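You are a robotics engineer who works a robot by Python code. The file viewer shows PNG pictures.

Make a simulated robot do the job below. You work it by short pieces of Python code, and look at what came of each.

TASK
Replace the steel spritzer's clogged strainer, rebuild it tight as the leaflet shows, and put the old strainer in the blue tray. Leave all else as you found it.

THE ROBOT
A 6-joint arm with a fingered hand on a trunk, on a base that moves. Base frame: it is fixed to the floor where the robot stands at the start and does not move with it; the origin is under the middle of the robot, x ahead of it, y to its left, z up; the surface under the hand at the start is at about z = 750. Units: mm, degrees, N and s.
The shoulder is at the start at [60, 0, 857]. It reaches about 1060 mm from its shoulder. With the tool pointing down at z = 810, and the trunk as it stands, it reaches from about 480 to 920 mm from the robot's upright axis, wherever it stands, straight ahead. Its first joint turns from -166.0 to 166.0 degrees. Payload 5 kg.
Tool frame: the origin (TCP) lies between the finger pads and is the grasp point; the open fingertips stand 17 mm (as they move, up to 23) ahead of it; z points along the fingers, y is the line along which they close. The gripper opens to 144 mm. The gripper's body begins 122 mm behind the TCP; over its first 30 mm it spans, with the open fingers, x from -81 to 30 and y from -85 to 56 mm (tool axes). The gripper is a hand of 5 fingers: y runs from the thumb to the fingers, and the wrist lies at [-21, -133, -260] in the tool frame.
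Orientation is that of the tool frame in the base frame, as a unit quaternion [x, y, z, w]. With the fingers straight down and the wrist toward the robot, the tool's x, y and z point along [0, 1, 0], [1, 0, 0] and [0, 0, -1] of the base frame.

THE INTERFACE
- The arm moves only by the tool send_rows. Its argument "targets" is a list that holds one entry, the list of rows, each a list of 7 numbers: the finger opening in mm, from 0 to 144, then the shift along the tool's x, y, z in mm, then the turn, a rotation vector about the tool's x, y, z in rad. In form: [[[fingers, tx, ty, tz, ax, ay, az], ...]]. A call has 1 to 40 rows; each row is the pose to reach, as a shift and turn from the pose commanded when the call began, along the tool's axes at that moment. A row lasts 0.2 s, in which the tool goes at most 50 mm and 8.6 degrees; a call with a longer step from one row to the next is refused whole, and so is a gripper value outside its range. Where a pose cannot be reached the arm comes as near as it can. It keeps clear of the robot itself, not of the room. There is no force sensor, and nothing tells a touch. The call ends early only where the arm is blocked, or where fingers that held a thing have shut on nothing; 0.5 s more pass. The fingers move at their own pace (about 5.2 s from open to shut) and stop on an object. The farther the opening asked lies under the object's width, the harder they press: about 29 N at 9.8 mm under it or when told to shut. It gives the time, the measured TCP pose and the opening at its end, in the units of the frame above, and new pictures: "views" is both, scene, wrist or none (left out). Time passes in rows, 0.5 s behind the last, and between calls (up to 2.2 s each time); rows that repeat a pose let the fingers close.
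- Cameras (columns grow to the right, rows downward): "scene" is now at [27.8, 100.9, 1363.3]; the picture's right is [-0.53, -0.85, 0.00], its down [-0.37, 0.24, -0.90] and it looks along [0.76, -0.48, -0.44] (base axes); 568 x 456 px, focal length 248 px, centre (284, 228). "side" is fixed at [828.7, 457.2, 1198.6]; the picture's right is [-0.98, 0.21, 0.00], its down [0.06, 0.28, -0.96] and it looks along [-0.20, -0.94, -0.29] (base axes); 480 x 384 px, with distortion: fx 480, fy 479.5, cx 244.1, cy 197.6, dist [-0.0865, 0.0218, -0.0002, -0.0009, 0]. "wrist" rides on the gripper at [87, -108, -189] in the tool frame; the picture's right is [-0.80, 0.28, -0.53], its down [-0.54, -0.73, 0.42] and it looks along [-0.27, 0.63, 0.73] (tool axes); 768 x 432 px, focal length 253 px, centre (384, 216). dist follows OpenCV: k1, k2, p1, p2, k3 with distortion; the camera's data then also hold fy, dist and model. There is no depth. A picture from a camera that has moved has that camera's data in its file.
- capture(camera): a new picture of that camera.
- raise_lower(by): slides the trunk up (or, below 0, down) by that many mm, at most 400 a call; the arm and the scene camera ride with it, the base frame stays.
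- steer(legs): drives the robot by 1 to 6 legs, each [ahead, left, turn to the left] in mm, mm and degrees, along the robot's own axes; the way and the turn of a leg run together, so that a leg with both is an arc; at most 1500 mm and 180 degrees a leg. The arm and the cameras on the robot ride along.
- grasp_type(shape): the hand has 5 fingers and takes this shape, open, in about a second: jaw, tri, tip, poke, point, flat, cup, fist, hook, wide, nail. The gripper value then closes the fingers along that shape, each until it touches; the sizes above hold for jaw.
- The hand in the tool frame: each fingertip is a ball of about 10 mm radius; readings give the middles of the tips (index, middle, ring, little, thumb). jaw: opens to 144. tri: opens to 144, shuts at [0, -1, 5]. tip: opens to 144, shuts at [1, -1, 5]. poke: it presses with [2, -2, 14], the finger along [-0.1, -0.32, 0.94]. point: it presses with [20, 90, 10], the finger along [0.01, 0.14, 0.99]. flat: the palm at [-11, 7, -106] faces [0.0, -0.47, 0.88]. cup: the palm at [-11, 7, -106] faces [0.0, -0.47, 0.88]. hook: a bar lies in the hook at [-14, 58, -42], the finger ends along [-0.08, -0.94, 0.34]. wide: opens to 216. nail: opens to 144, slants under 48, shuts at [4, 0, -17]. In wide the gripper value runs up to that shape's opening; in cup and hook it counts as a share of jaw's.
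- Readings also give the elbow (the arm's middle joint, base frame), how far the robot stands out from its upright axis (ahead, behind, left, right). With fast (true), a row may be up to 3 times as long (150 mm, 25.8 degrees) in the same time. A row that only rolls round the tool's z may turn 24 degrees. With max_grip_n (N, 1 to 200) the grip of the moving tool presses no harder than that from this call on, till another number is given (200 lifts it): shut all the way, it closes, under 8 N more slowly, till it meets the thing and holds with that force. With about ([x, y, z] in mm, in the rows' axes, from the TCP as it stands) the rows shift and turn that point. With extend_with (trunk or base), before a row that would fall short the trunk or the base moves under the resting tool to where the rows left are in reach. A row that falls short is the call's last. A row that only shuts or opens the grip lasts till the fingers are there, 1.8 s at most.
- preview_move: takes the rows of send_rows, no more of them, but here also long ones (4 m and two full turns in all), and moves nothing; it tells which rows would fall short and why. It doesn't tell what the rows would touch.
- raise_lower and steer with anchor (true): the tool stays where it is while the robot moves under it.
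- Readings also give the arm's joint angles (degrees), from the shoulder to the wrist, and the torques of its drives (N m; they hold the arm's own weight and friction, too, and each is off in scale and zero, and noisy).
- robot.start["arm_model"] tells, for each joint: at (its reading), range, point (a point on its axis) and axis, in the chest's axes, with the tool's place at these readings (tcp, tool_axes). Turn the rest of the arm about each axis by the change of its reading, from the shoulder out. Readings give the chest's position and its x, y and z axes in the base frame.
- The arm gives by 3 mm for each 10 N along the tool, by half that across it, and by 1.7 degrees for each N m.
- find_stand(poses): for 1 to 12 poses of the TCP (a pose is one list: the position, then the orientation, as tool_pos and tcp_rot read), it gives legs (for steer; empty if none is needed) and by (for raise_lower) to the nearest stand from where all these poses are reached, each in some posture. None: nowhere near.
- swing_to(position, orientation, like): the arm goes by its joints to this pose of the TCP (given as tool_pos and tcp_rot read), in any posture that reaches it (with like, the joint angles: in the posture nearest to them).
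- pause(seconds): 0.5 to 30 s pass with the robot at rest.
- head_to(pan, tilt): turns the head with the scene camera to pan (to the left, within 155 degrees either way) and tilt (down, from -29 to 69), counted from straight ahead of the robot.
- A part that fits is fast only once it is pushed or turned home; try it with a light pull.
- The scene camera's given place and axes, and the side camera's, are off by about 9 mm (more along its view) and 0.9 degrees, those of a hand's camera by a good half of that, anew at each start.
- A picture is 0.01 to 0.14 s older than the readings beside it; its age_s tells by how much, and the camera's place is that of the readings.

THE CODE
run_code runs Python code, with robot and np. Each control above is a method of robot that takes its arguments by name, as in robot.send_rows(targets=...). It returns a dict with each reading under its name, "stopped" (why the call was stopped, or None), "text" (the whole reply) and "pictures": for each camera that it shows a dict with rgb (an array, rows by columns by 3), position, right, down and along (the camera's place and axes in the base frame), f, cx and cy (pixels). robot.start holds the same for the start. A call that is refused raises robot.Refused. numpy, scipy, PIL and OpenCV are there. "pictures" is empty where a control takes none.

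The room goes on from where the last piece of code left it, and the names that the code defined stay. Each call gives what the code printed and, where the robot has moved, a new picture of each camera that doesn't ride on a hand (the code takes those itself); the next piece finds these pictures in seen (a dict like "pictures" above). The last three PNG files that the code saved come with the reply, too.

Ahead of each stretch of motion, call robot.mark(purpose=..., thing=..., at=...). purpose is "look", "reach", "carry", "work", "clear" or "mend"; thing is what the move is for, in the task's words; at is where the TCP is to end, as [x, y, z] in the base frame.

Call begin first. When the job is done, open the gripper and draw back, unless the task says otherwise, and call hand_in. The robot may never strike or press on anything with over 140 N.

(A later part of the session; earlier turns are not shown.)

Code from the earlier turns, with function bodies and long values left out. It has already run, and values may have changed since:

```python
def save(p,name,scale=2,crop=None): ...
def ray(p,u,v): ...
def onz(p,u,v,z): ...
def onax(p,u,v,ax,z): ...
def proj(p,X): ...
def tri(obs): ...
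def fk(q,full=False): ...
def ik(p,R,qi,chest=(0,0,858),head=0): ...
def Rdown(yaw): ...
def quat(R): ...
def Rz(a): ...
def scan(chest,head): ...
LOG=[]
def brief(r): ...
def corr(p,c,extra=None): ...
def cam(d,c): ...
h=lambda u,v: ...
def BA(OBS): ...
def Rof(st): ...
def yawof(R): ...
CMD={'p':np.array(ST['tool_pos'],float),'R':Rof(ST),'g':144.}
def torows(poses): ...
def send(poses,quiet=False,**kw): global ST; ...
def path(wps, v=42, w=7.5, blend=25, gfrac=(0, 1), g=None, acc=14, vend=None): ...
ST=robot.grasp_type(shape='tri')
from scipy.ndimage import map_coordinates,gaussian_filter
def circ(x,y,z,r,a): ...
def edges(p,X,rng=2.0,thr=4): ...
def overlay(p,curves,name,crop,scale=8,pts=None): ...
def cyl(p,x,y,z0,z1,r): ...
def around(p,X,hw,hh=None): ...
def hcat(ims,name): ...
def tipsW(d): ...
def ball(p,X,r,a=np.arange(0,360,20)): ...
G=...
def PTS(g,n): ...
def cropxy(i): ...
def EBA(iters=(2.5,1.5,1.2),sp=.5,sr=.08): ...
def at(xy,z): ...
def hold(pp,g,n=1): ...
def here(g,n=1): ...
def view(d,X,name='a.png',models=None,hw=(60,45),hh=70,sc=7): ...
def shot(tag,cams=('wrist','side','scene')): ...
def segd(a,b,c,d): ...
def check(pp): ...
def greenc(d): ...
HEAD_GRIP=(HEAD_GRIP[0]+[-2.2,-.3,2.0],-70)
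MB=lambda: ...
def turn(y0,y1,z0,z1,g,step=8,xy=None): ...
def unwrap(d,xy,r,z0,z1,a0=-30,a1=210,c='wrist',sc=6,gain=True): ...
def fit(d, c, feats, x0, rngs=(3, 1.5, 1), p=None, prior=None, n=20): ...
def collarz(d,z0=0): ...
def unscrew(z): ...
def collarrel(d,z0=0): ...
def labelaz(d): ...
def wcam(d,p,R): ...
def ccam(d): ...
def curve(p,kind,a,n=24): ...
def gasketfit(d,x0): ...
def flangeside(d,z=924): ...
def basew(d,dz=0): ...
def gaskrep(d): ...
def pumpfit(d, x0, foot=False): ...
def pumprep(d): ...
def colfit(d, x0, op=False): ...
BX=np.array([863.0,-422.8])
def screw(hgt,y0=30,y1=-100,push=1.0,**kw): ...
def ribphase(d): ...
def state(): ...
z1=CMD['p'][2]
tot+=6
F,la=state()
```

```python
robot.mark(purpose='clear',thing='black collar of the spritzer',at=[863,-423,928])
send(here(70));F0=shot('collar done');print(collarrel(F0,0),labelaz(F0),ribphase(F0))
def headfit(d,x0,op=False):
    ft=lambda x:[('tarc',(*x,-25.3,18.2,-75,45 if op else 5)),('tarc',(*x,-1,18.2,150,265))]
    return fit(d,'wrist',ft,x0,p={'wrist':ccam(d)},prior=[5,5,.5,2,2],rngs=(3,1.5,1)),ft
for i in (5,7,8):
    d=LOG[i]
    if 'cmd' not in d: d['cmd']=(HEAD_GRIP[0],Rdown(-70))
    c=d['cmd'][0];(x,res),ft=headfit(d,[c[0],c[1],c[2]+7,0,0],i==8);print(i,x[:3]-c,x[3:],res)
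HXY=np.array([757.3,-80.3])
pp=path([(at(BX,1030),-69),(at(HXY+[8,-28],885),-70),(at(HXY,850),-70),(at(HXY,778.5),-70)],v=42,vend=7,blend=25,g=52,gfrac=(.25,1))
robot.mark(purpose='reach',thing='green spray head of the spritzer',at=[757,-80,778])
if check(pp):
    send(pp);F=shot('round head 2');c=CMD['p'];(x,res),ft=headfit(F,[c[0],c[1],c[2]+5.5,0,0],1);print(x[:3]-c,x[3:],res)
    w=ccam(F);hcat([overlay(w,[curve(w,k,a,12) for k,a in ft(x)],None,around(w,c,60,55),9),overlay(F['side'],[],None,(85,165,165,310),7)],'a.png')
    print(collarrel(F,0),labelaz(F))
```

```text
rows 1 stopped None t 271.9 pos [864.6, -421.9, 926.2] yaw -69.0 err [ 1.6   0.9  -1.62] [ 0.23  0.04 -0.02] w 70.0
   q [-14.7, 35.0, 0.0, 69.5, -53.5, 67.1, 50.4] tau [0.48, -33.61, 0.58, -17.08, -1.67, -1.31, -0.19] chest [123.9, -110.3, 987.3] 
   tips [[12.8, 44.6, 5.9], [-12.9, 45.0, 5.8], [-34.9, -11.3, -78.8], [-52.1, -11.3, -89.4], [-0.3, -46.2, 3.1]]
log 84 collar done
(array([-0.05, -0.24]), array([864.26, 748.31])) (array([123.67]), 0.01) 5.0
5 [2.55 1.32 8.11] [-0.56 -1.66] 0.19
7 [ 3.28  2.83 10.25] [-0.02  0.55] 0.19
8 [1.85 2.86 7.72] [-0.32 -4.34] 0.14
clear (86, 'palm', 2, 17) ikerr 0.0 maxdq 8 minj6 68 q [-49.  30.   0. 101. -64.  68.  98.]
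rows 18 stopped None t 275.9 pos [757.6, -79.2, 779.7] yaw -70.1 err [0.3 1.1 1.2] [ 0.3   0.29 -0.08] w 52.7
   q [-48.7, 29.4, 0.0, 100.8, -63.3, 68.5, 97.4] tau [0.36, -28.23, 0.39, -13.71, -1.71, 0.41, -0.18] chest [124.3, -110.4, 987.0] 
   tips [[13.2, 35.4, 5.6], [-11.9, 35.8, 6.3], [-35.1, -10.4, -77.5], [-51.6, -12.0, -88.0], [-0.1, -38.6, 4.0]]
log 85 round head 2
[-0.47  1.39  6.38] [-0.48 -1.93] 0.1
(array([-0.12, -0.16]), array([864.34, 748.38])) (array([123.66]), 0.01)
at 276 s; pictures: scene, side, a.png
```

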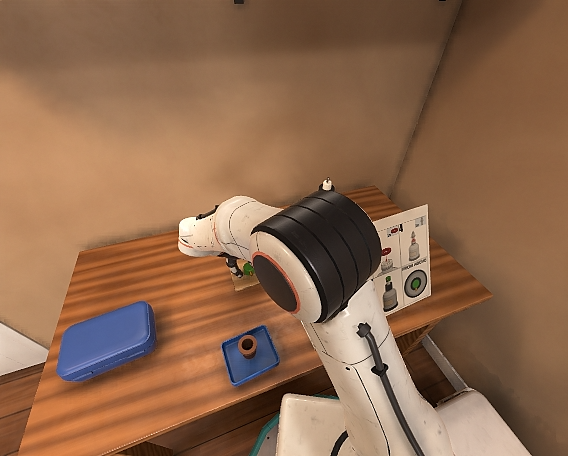

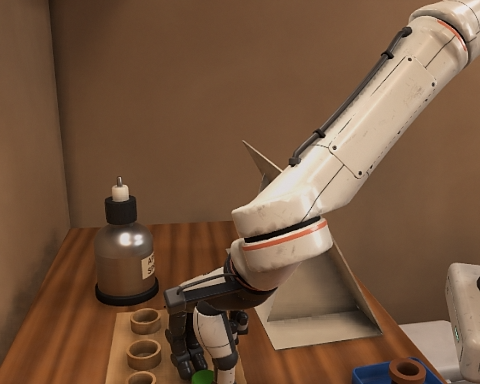

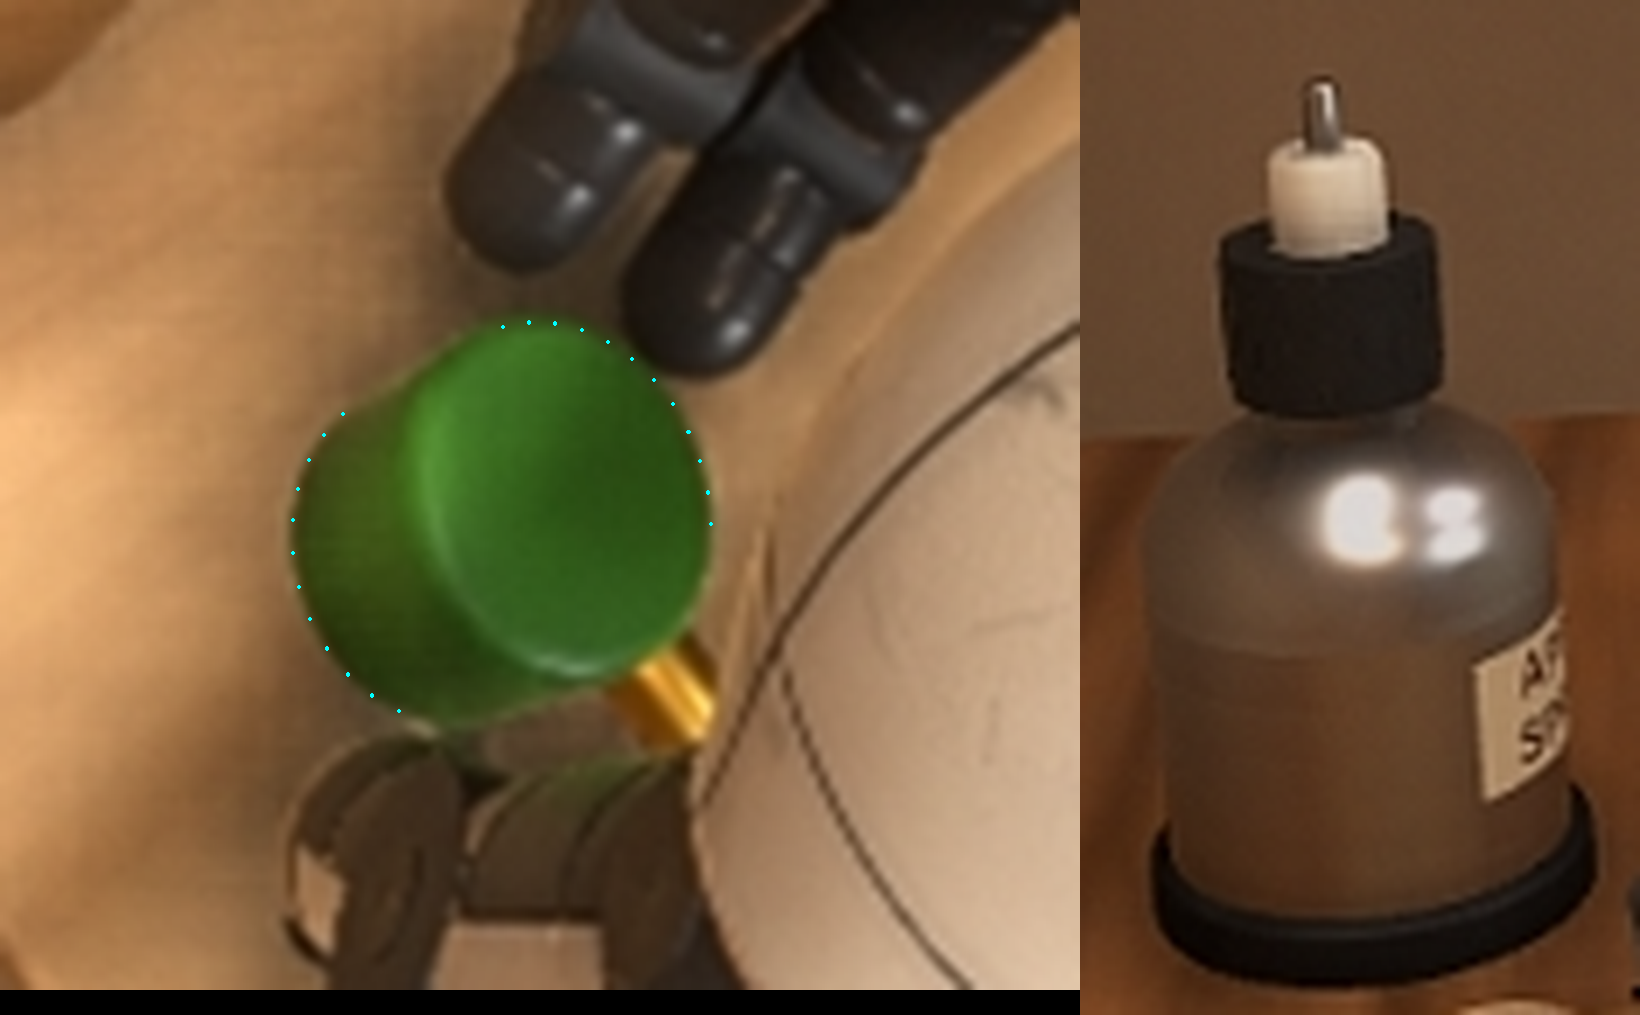

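```python
G['bx'],G['by']=864.2,-422.9;BT=np.array([G['bx'],G['by']]);la=labelaz(F)[0][0];print('label',la,collarrel(F,0))
YH=-70+(la-128.4)
send(hold([(at(HXY+[-.3,.8],778.5),Rdown(-70),48)],0),max_grip_n=29);F0=shot('head gripped 2')
robot.mark(purpose='carry',thing='green spray head of the spritzer',at=[863,-423,988])
XY=np.array([863.2,-423.0])
pp=path([(at(HXY,850),-70),(at(HXY+[8,-28],895),-70),(at(XY+[-12,38],1035),YH),(at(XY,1035),YH),(at(XY,1011),YH)],v=40,acc=9,vend=7,blend=25)
for p,R,g in pp[-7:]: print(p)
if 23<ST['gripper_width']<34 and check(pp):
    send(pp);F=shot('head over stem');c=CMD['p'];(x,res),ft=headfit(F,[c[0],c[1],c[2]+6,0,0]);print(x[:3]-c,x[3:],res)
    view(F,at(BX,975),'a.png',hw=(60,36),hh=55,sc=9)
```

```text
label 124.53525709484515 (array([-0.21, -0.21]), array([864.2 , 748.55]))
rows 2 stopped None t 278.1 pos [757.7, -78.2, 778.6] yaw -70.1 err [0.7 1.3 0.1] [ 0.3   0.29 -0.08] w 29.2
   q [-48.8, 29.4, 0.0, 100.8, -63.3, 68.6, 97.4] tau [0.67, -28.59, 0.48, -13.38, -1.69, 0.45, -0.23] chest [124.3, -110.4, 987.0] 
   tips [[11.6, 24.1, 5.0], [-12.2, 23.5, 5.1], [-35.1, -9.1, -87.1], [-51.8, -8.8, -94.6], [0.2, -25.9, 4.2]]
log 86 head gripped 2
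[ 829.86 -316.25 1000.22]
[ 840.45 -350.36 1017.47]
[ 849.8  -380.45 1031.45]
[ 857.88 -406.17 1035.  ]
[ 862.71 -421.45 1030.2 ]
[ 863.2  -423.   1017.94]
[ 863.2 -423.  1011. ]
clear (87, 'palm', 2, 0) ikerr 0.0 maxdq 7 minj6 69 q [-15.  36.   0.  57. -57.  83.  43.]
rows 17 stopped None t 282.1 pos [864.3, -422.9, 1009.7] yaw -73.7 err [ 1.1  0.1 -1.3] [-0.02  0.11  0.19] w 28.9
   q [-15.5, 35.5, 0.0, 57.1, -57.5, 83.0, 42.5] tau [0.46, -34.35, 0.58, -17.08, -1.9, -1.6, -0.2] chest [124.9, -111.8, 987.3] 
   tips [[11.6, 24.1, 5.0], [-12.2, 23.5, 5.1], [-35.6, -7.3, -93.2], [-52.1, -8.4, -99.9], [0.2, -25.9, 4.2]]
log 87 head over stem
[ 0.23 -1.01  6.27] [-0.55 -0.29] 0.17
at 282 s; pictures: scene, side, a.png
```

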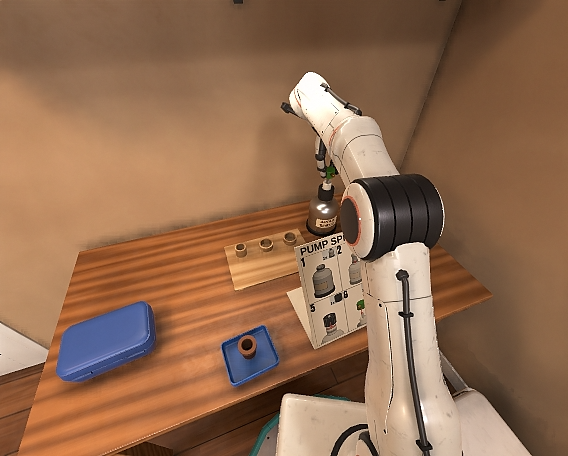

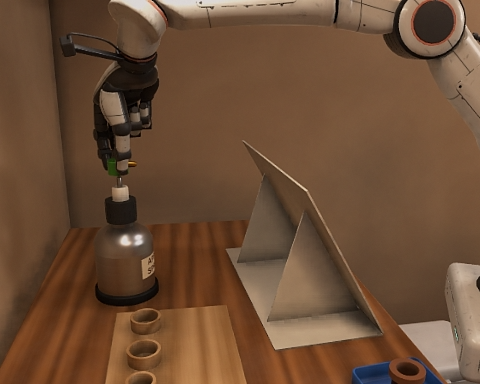

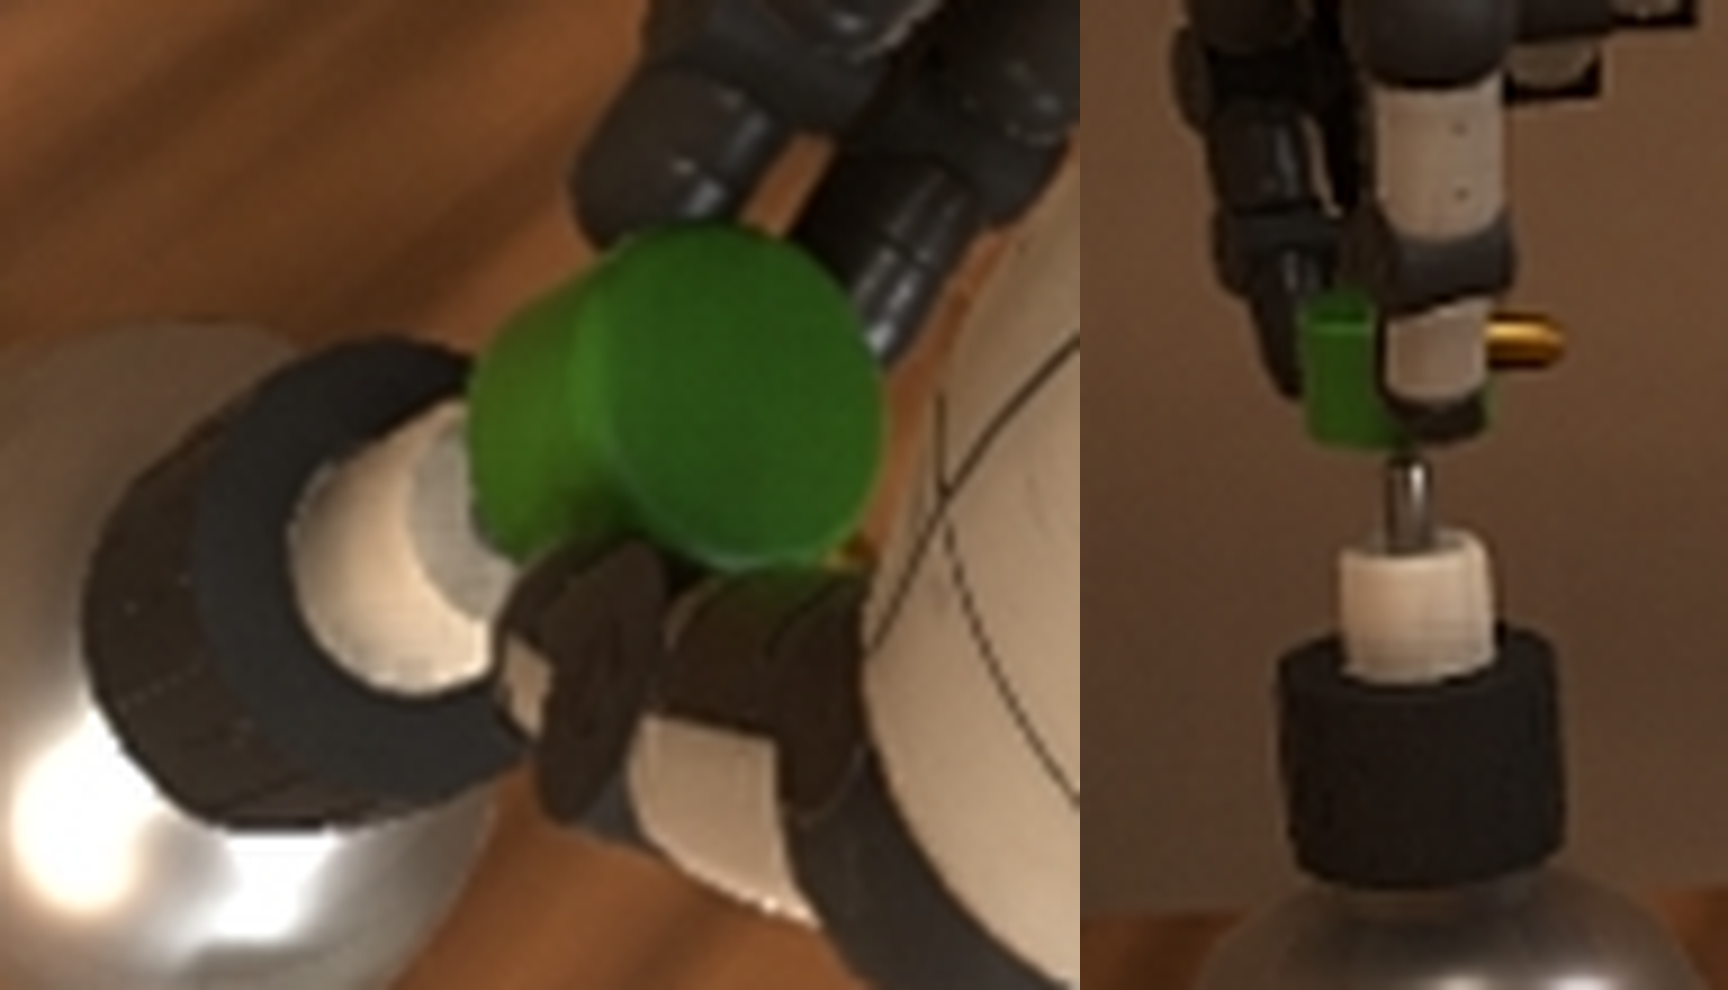

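```python
LOG[6]['cmd']=(HEAD_GRIP[0]+[0,0,16],Rdown(-70))
for i,zb,yy in ((5,968.5,-422.4),(6,984.5,-422.4),(87,990,-422.9)):
    d=LOG[i];c=d['cmd'][0];w=ccam(d)
    s,_=fit(d,'side',lambda x:[('left',(x[0],yy,zb+1,zb+22,18.3)),('arc',(x[0],yy,x[1],18.0,-75,-15))],[865,zb],rngs=(2,1))
    ps,_=fit(d,'side',lambda x:[('left',(x[0],yy,944,960,15.2)),('right',(x[0],yy,944,960,15.2))],[864.5],rngs=(2,1))
    dz=s[1]-(c[2]-19.5)
    hb,_=fit(d,'wrist',lambda x:[('arc',(x[0],x[1],c[2]-19,18.2,-80,8))],c[:2]+[1,0],p={'wrist':w})
    ht,_=fit(d,'wrist',lambda x:[('arc',(x[0],x[1],c[2]+5.3,18.2,150,265))],c[:2]+[1,0],p={'wrist':w})
    pb,_=fit(d,'wrist',lambda x:[('arc',(x[0],x[1],940.2-dz,15.6,-70,70))],c[:2]+[1,0],p={'wrist':w})
    cb,_=fit(d,'wrist',lambda x:[('arc',(x[0],x[1],900-dz,28.4,-70,60))],c[:2]+[1,0],p={'wrist':w})
    print(i,'side head',s,'pump',ps,'dx %.2f dz %.2f'%(s[0]-ps[0],dz),'| head bottom - pump',hb-pb,'- collar',hb-cb,'| top - pump',ht-pb)
```

```text
5 side head [865.17 967.9 ] pump [864.75] dx 0.42 dz -0.60 | head bottom - pump [ 0.79 -0.81] - collar [ 0.71 -0.09] | top - pump [-0.12 -1.78]
6 side head [866.9  984.67] pump [864.85] dx 2.05 dz 0.17 | head bottom - pump [ 2.05 -0.69] - collar [ 1.78 -0.11] | top - pump [ 0.76 -2.03]
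87 side head [864.57 990.13] pump [863.19] dx 1.38 dz -1.37 | head bottom - pump [ 0.05 -1.85] - collar [ 0.14 -1.02] | top - pump [-0.15 -2.28]
at 282 s; pictures: none, as the robot has not moved
```

```python
XY=XY+[-.6,1.1]
robot.mark(purpose='work',thing='green spray head of the spritzer',at=[863,-422,984])
send([(at(XY,z),Rdown(YH),0) for z in (1009,1006,1002,998,994,990,987,984.5,983)]);F=shot('head pressed')
def headz(d,zb=968.5,yy=-422.9): return fit(d,'side',lambda x:[('left',(x[0],yy,zb+3,zb+22,18.3)),('arc',(x[0],yy,x[1],18.0,-50,-10)),('arc',(x[0],yy,x[2],18.0,205,250))],[864.5,zb-1,zb+25.5],rngs=(2.5,1.5,1))
print('first',headz(LOG[5],yy=-422.4),'now',headz(F),collarrel(F,0))
hcat([overlay(LOG[i]['side'],[],None,(95,155,150,230),12) for i in (5,len(LOG)-1)],'a.png')
hcat([overlay(LOG[i]['wrist'],[],None,(310,225,420,325),5) for i in (5,len(LOG)-2,len(LOG)-1)],'b.png')
```

```text
rows 9 stopped None t 284.0 pos [862.8, -421.5, 989.5] yaw -73.7 err [0.2 0.4 6.5] [ 0.02 -0.11  0.19] w 29.2
   q [-15.6, 35.2, 0.0, 60.8, -56.8, 79.3, 46.1] tau [1.19, -26.99, 0.4, -12.74, -1.32, -1.12, -0.23] chest [124.6, -110.7, 986.9] 
   tips [[11.9, 22.9, 5.1], [-13.2, 22.6, 5.4], [-35.6, -7.3, -93.2], [-52.1, -8.4, -99.9], [0.2, -25.9, 4.2]]
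log 88 head pressed
first (array([865.66, 967.56, 994.54]), 0.1) now (array([864.65, 967.43, 994.09]), 0.17) (array([-0.27, -0.3 ]), array([864.23, 748.52]))
at 284 s; pictures: scene, side, a.png, b.png
```

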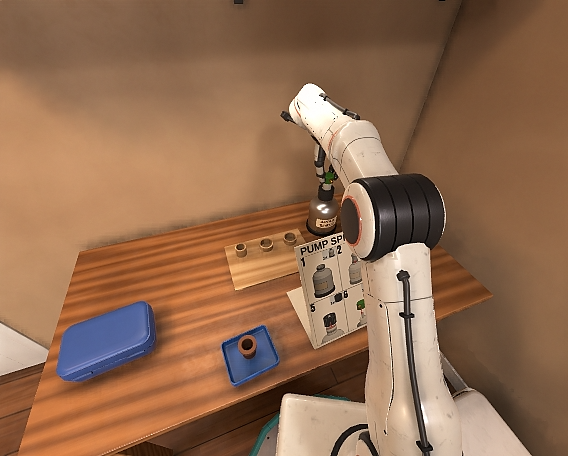

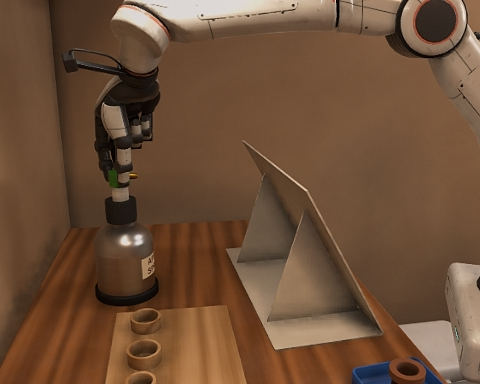

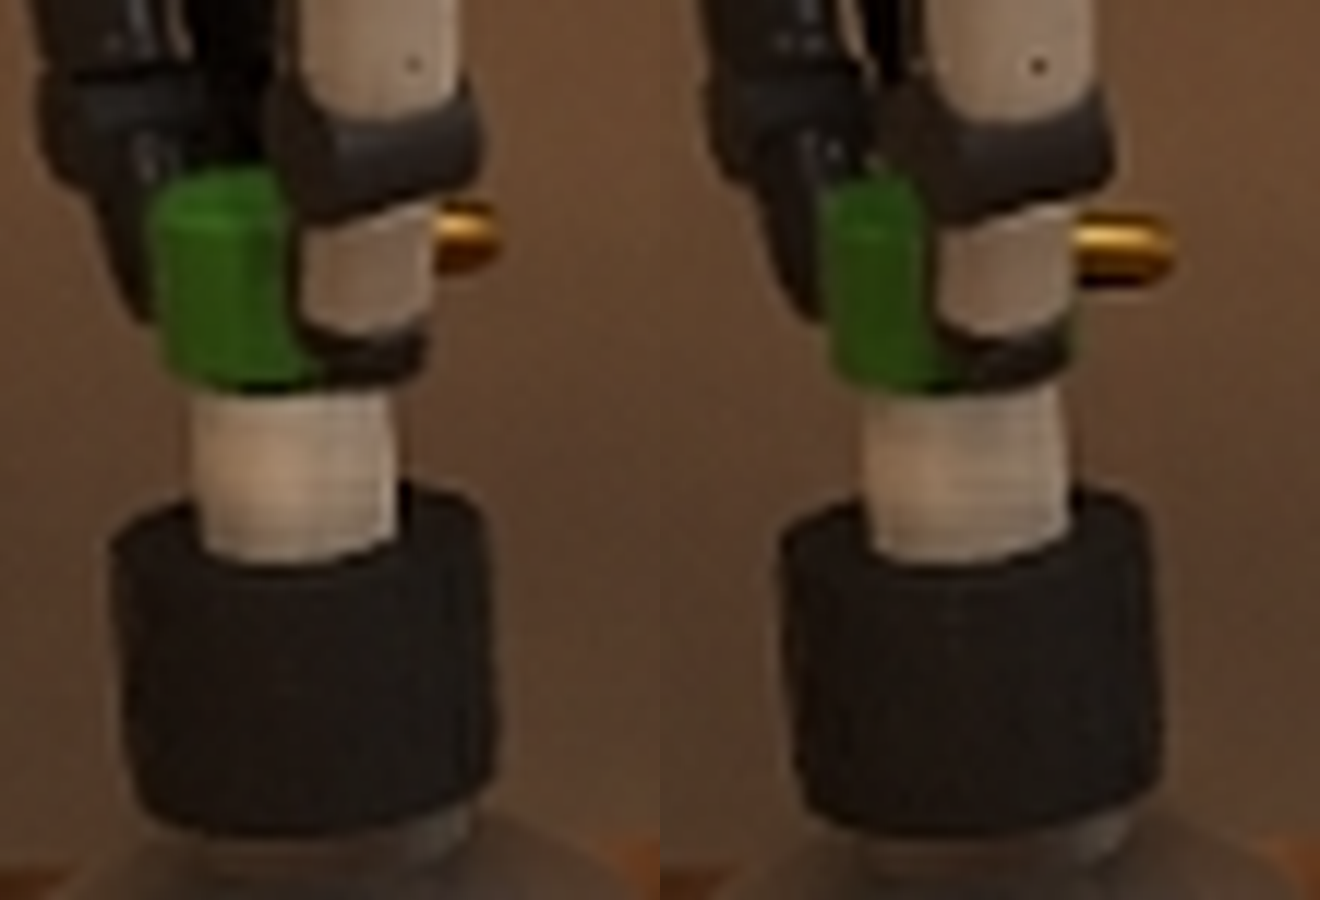

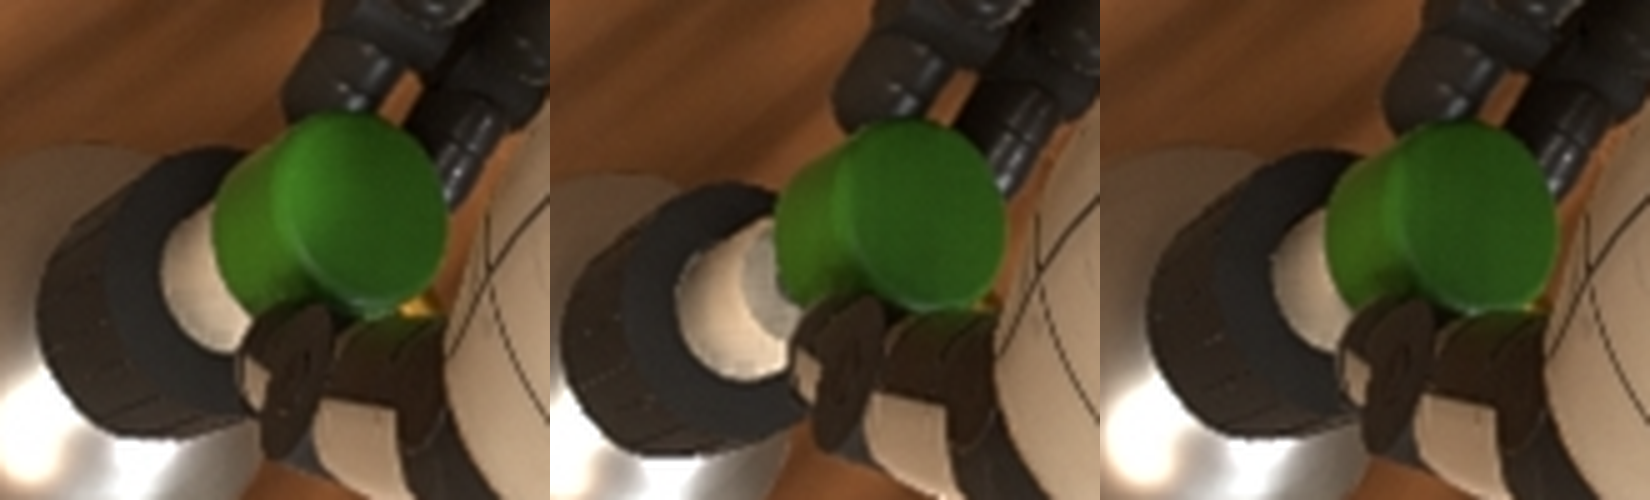

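```python
send([(at(XY,z),Rdown(YH),0) for z in (987,989.3,990.4)]);F=shot('head pull')
print('now',headz(F),collarrel(F,0))
hcat([overlay(LOG[i]['side'],[],None,(95,155,150,230),10) for i in (5,len(LOG)-2,len(LOG)-1)],'a.png')
```

```text
rows 3 stopped None t 284.8 pos [864.6, -422.0, 988.9] yaw -73.8 err [ 2.  -0.1 -1.5] [-0.02  0.11  0.08] w 28.7
   q [-15.6, 35.3, 0.0, 60.4, -56.9, 79.9, 45.6] tau [0.5, -33.87, 0.01, -18.3, -2.22, -1.67, -0.15] chest [124.5, -111.8, 987.8] 
   tips [[12.9, 21.9, 6.0], [-13.2, 22.6, 5.4], [-36.0, -6.9, -93.6], [-52.5, -7.7, -100.1], [0.2, -25.9, 4.2]]
log 89 head pull
now (array([864.77, 967.46, 993.9 ]), 0.1) (array([-0.32, -0.36]), array([864.28, 748.57]))
at 285 s; pictures: scene, side, a.png
```

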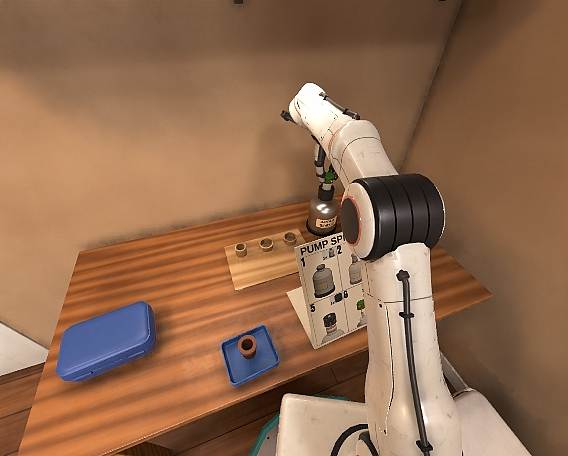

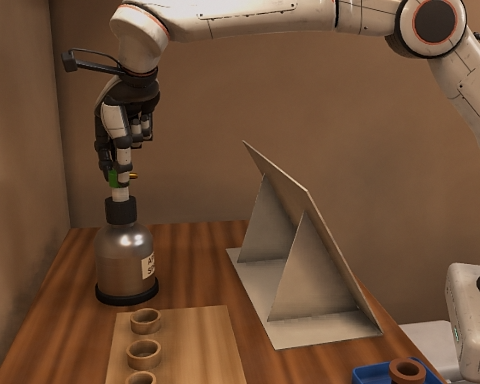

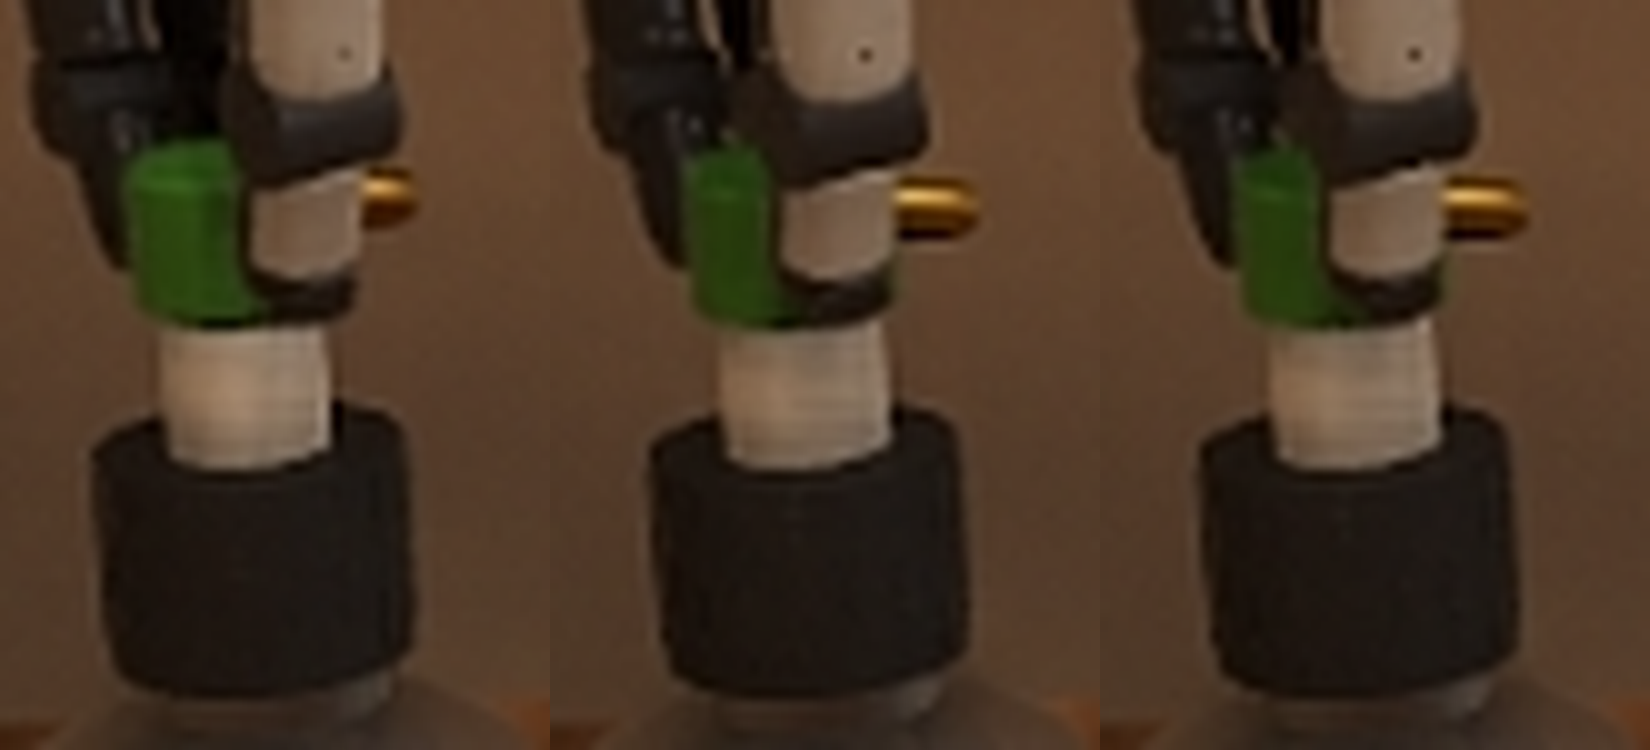

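```python
send([(at(XY,991.8),Rdown(YH),0)]);F=shot('head pull 2')
print('now',headz(F),collarrel(F,0))
hcat([overlay(LOG[i]['side'],[],None,(95,155,150,230),10) for i in (5,len(LOG)-2,len(LOG)-1)],'a.png')
```

```text
rows 1 stopped None t 285.2 pos [864.9, -422.2, 989.0] yaw -73.8 err [ 2.3 -0.3 -2.8] [0.08 0.24 0.08] w 28.4
   q [-15.6, 35.5, 0.0, 60.2, -57.0, 80.1, 45.4] tau [0.95, -35.82, 0.3, -19.86, -2.57, -2.44, -0.02] chest [124.5, -111.9, 987.8] 
   tips [[11.4, 23.1, 5.1], [-13.2, 22.6, 5.4], [-36.0, -6.9, -93.6], [-52.9, -7.4, -99.2], [0.2, -25.9, 4.2]]
log 90 head pull 2
now (array([864.88, 967.45, 993.9 ]), 0.17) (array([-0.29, -0.34]), array([864.26, 748.55]))
at 285 s; pictures: scene, side, a.png
```

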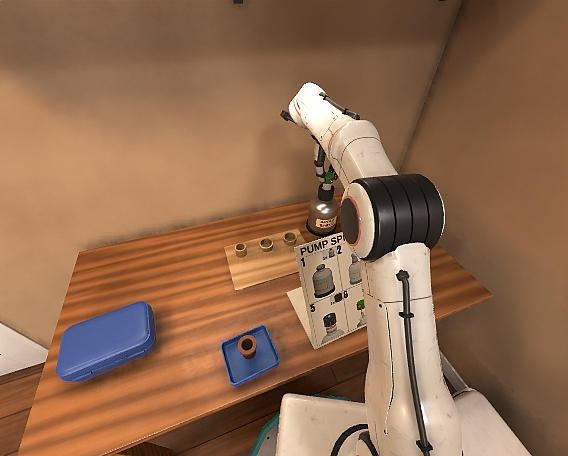

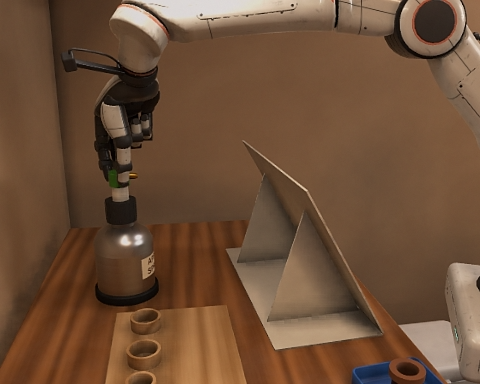

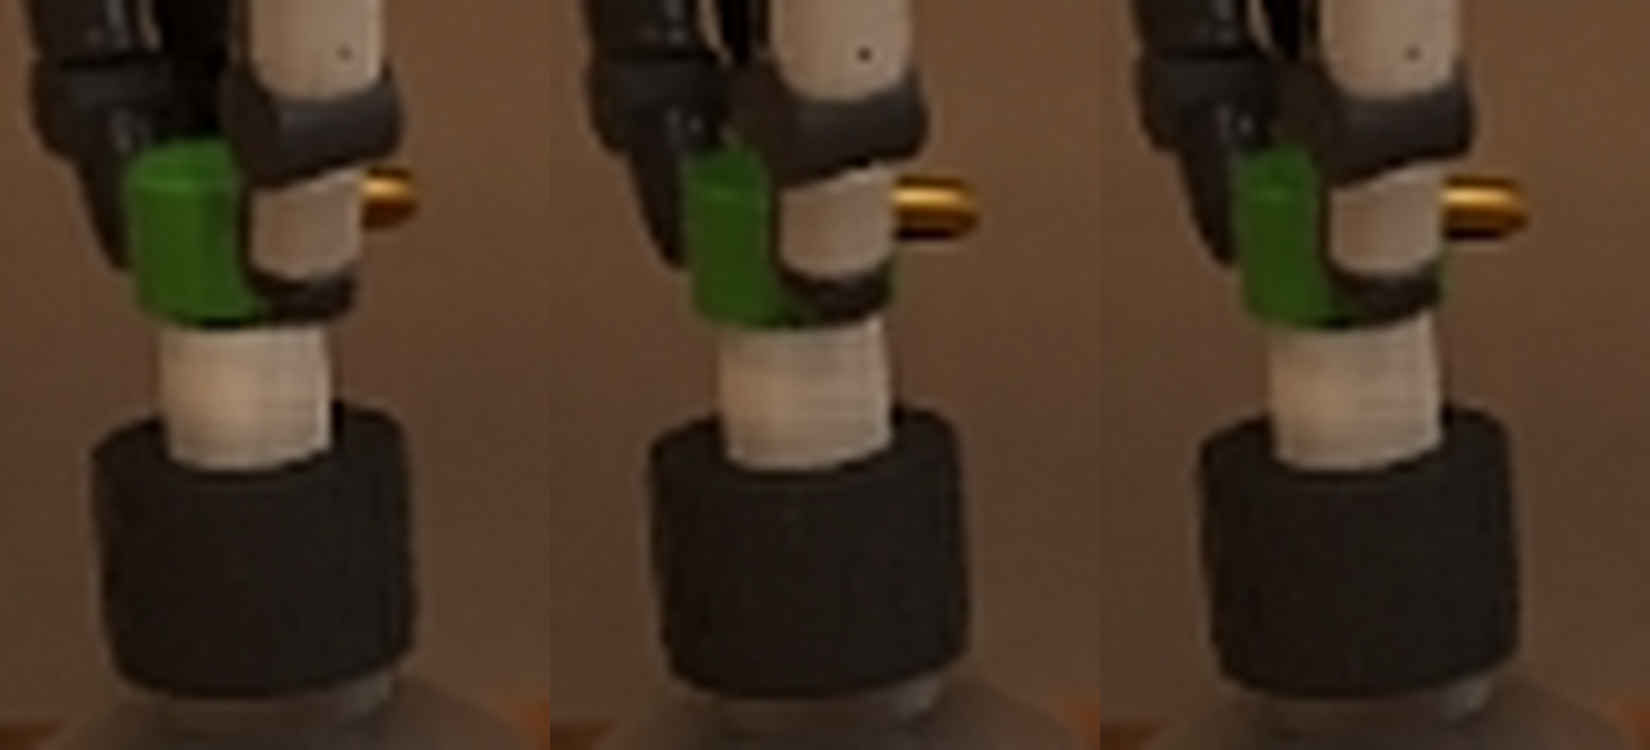

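```python
robot.mark(purpose='clear',thing='steel spritzer',at=[740,-450,1100])
send([(at(XY,988.3),Rdown(YH),0),(at(XY,988.3),Rdown(YH),62)])
pp=path([(at(XY,1060),YH),([740,-450,1100],-45)],g=120,blend=30)
if check(pp):
    send(pp);F=shot('done')
    save(F['wrist'],'a.png',2)
    hcat([overlay(LOG[i]['side'],[],None,(85,160,170,310),7) for i in (0,len(LOG)-1)],'b.png')
    hcat([overlay(LOG[i]['scene'],[],None,(40,160,440,400),2) for i in (2,len(LOG)-1)],'c.png')
    print(headz(LOG[0],yy=-422.4),headz(F),collarrel(F,0),labelaz(F))
```

```text
rows 2 stopped None t 287.0 pos [864.3, -422.0, 988.0] yaw -73.7 err [ 1.7 -0.1 -0.3] [-0.13  0.1   0.19] w 62.5
   q [-15.6, 35.5, 0.0, 60.3, -57.0, 79.7, 45.7] tau [0.57, -34.1, -0.08, -17.21, -1.92, -1.36, -0.28] chest [124.6, -112.0, 987.9] 
   tips [[12.7, 40.7, 5.3], [-12.3, 41.0, 5.7], [-35.0, -10.2, -79.7], [-51.6, -11.2, -88.8], [-0.2, -42.7, 3.5]]
clear (104, 'thumb', 0, 7) ikerr 0.0 maxdq 9 minj6 63 q [ -3.  10.   0.  82. -31.  63.   6.]
rows 8 stopped None t 289.8 pos [741.8, -449.7, 1098.7] yaw -44.8 err [ 1.8  0.3 -1.3] [-0.12 -0.3   0.18] w 119.0
   q [-2.9, 9.6, 0.0, 81.8, -30.3, 62.6, 5.7] tau [0.45, -25.57, 0.21, -17.98, -0.31, -2.09, -0.17] chest [124.0, -112.0, 987.9] 
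   tips [[13.4, 70.0, 5.5], [-13.0, 69.9, 5.7], [-34.6, -10.3, -78.3], [-50.9, -10.7, -88.6], [-0.5, -70.8, 3.7]]
log 91 done
(array([865.22, 967.38, 994.82]), 0.08) (array([863.74, 967.08, 994.09]), 0.09) (array([-0.26, -0.24]), array([864.32, 748.59])) (array([124.51]), 0.1)
at 290 s; pictures: scene, side, a.png, b.png, c.png
```

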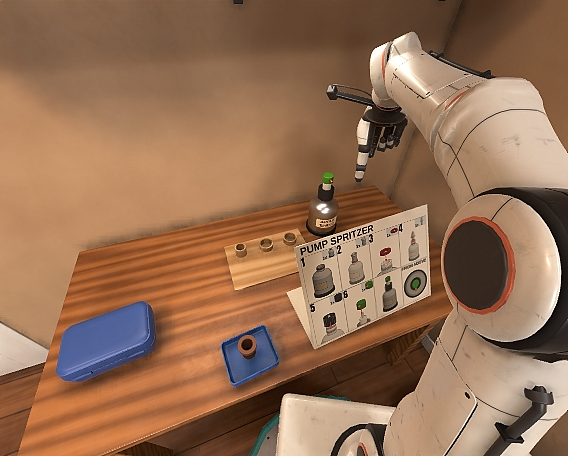

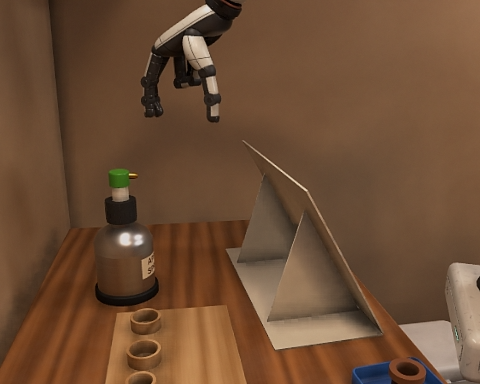

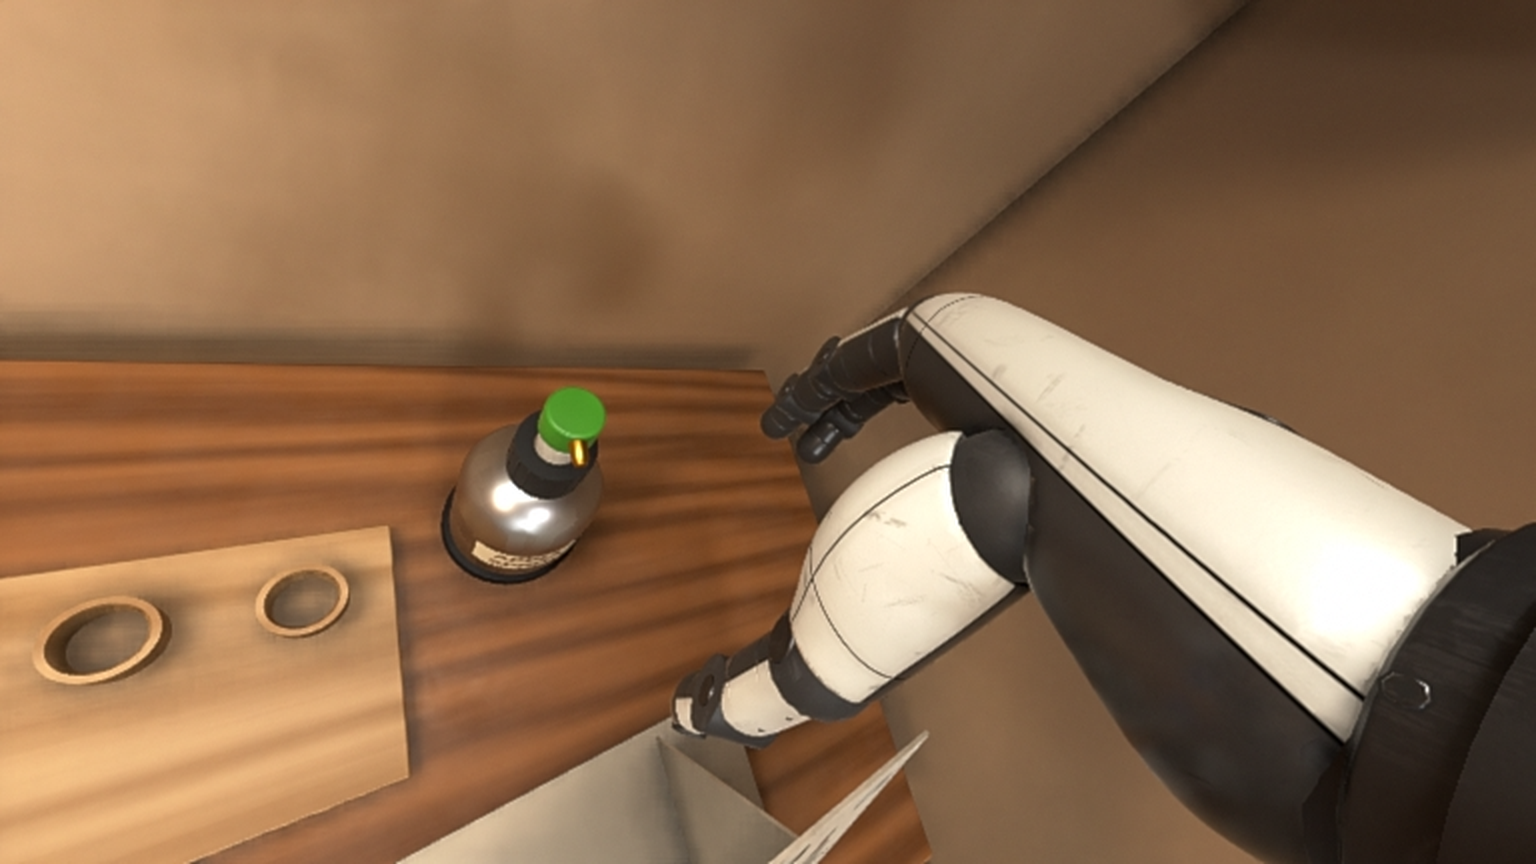

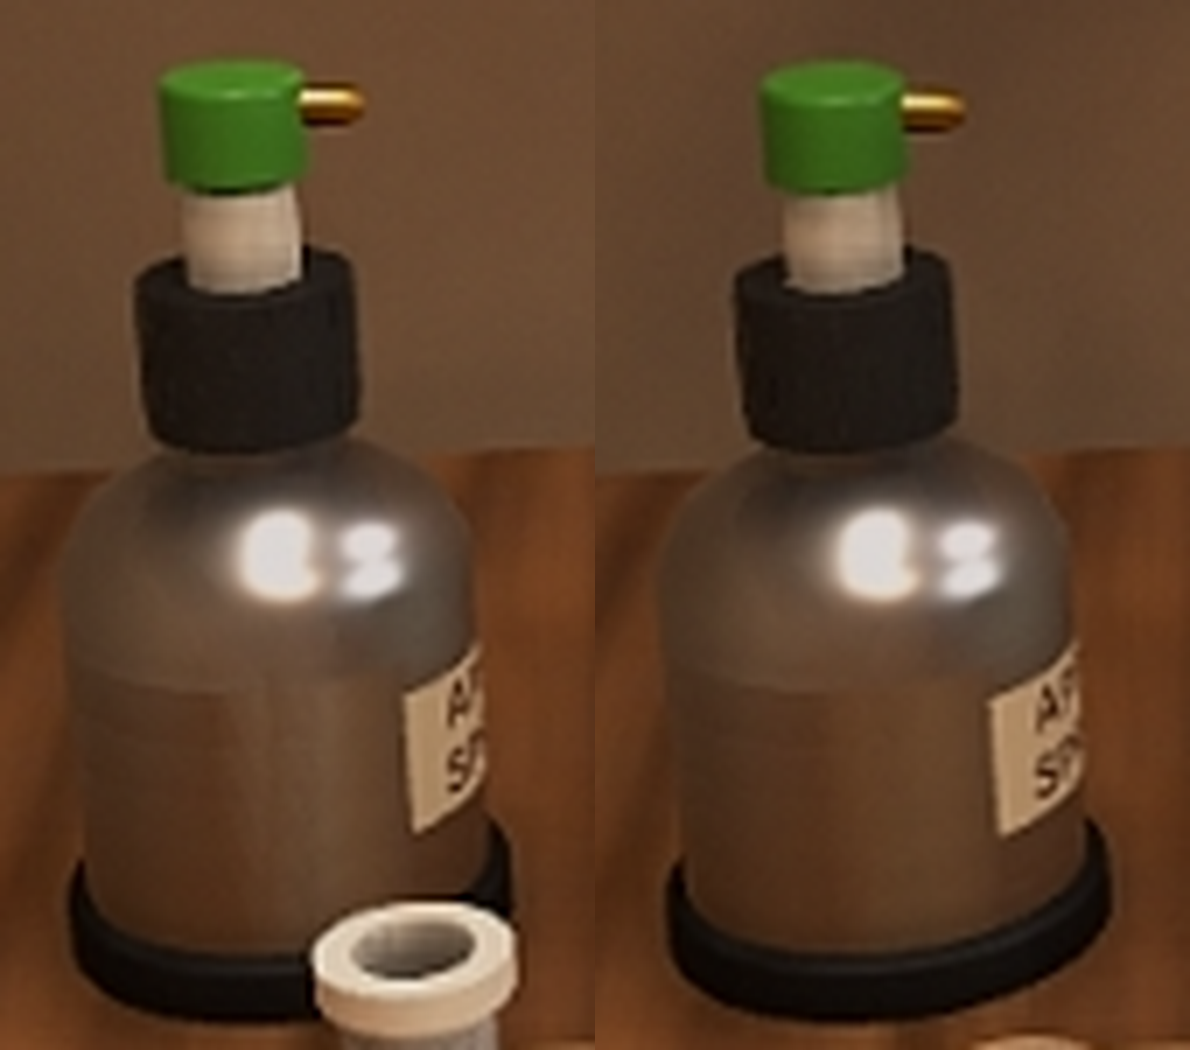

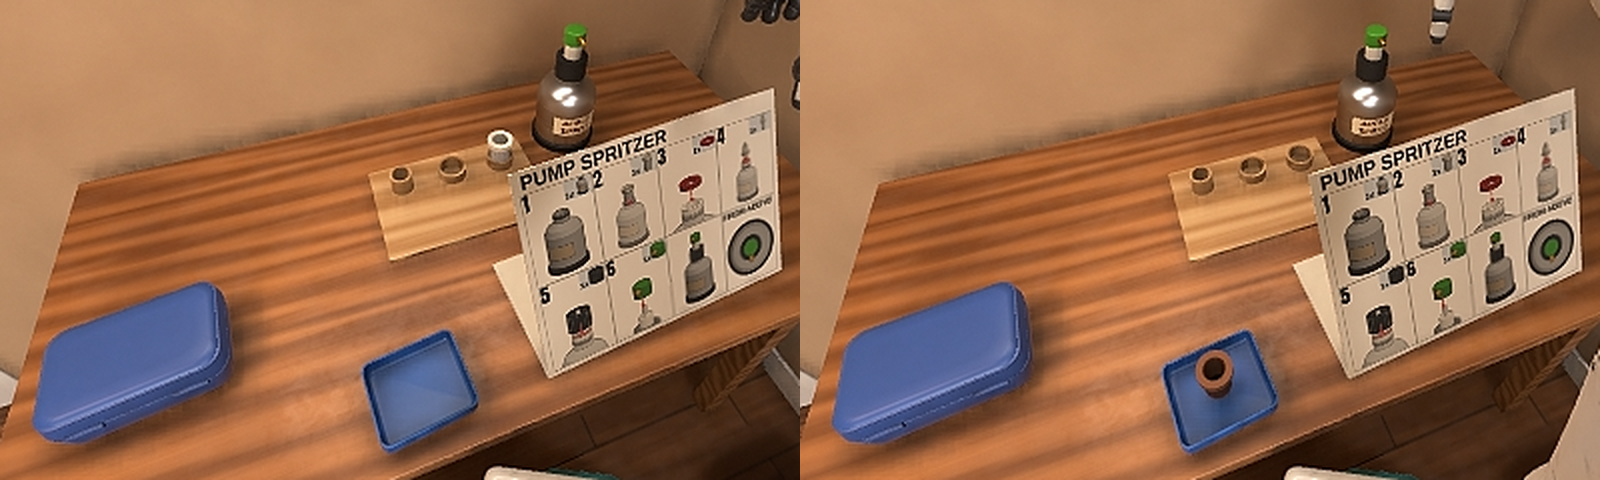

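```python
def headings(d,B):
    p=cam(d,'wrist');im=p['rgb'].astype(float)
    hx,_=fit(d,'wrist',lambda x:[('far',(x[0],x[1],993.6,18.3))],B)
    u0,v0,u1,v1=around(p,[hx[0]-28,hx[1],986],12)
    sub=im[v0:v1,u0:u1];m=(sub[...,0]>sub[...,2]*2.6)&(sub[...,0]>sub[...,1]*1.05)&(sub[...,0]>55)
    P=np.array([onz(p,u+u0+.5,v+v0+.5,986) for v,u in zip(*np.nonzero(m))])[:,:2]-hx
    rr=np.linalg.norm(P,axis=1);P=P[(rr>22)&(rr<40)].mean(0)
    a=np.arange(100,250,.5);uv=proj(p,circ(B[0],B[1],793,56,a))-.5
    val=map_coordinates(im.mean(2),[uv[:,1],uv[:,0]],order=1);k=a[val>(val.max()+np.median(val[:30]))/2]
    return round(np.degrees(np.arctan2(P[1],P[0]))%360,1),(k.min(),k.max(),(k.min()+k.max())/2)
print('first',headings(LOG[2],np.array([865,-422.4])),headings(LOG[3],np.array([865,-422.4]))[0],'now',headings(F,BT))
```

```text
first (np.float64(179.8), (np.float64(128.0), np.float64(182.5), np.float64(155.25))) 189.6 now (np.float64(191.8), (np.float64(125.0), np.float64(207.5), np.float64(166.25)))
at 290 s; pictures: none, as the robot has not moved
```

```python
ims=[]
for d,B,az in ((LOG[2],np.array([865,-422.4]),176.5),(LOG[3],np.array([865,-422.4]),176.5),(F,BT,172.6)):
    p=cam(d,'wrist');hx,_=fit(d,'wrist',lambda x:[('far',(x[0],x[1],993.6,18.3))],B)
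    ln=np.array([circ(hx[0],hx[1],986,r,np.array([az]))[0] for r in range(18,48,3)])
    ed=[np.array([circ(B[0],B[1],z,56,np.array([az+s]))[0] for z in range(785,835,8)]) for s in (-48,0,48)]
    ims.append(overlay(p,[ln]+ed,None,around(p,[B[0]-25,B[1],905],42,50),7))
hcat(ims,'a.png')
```

```text
at 290 s; pictures: a.png
```

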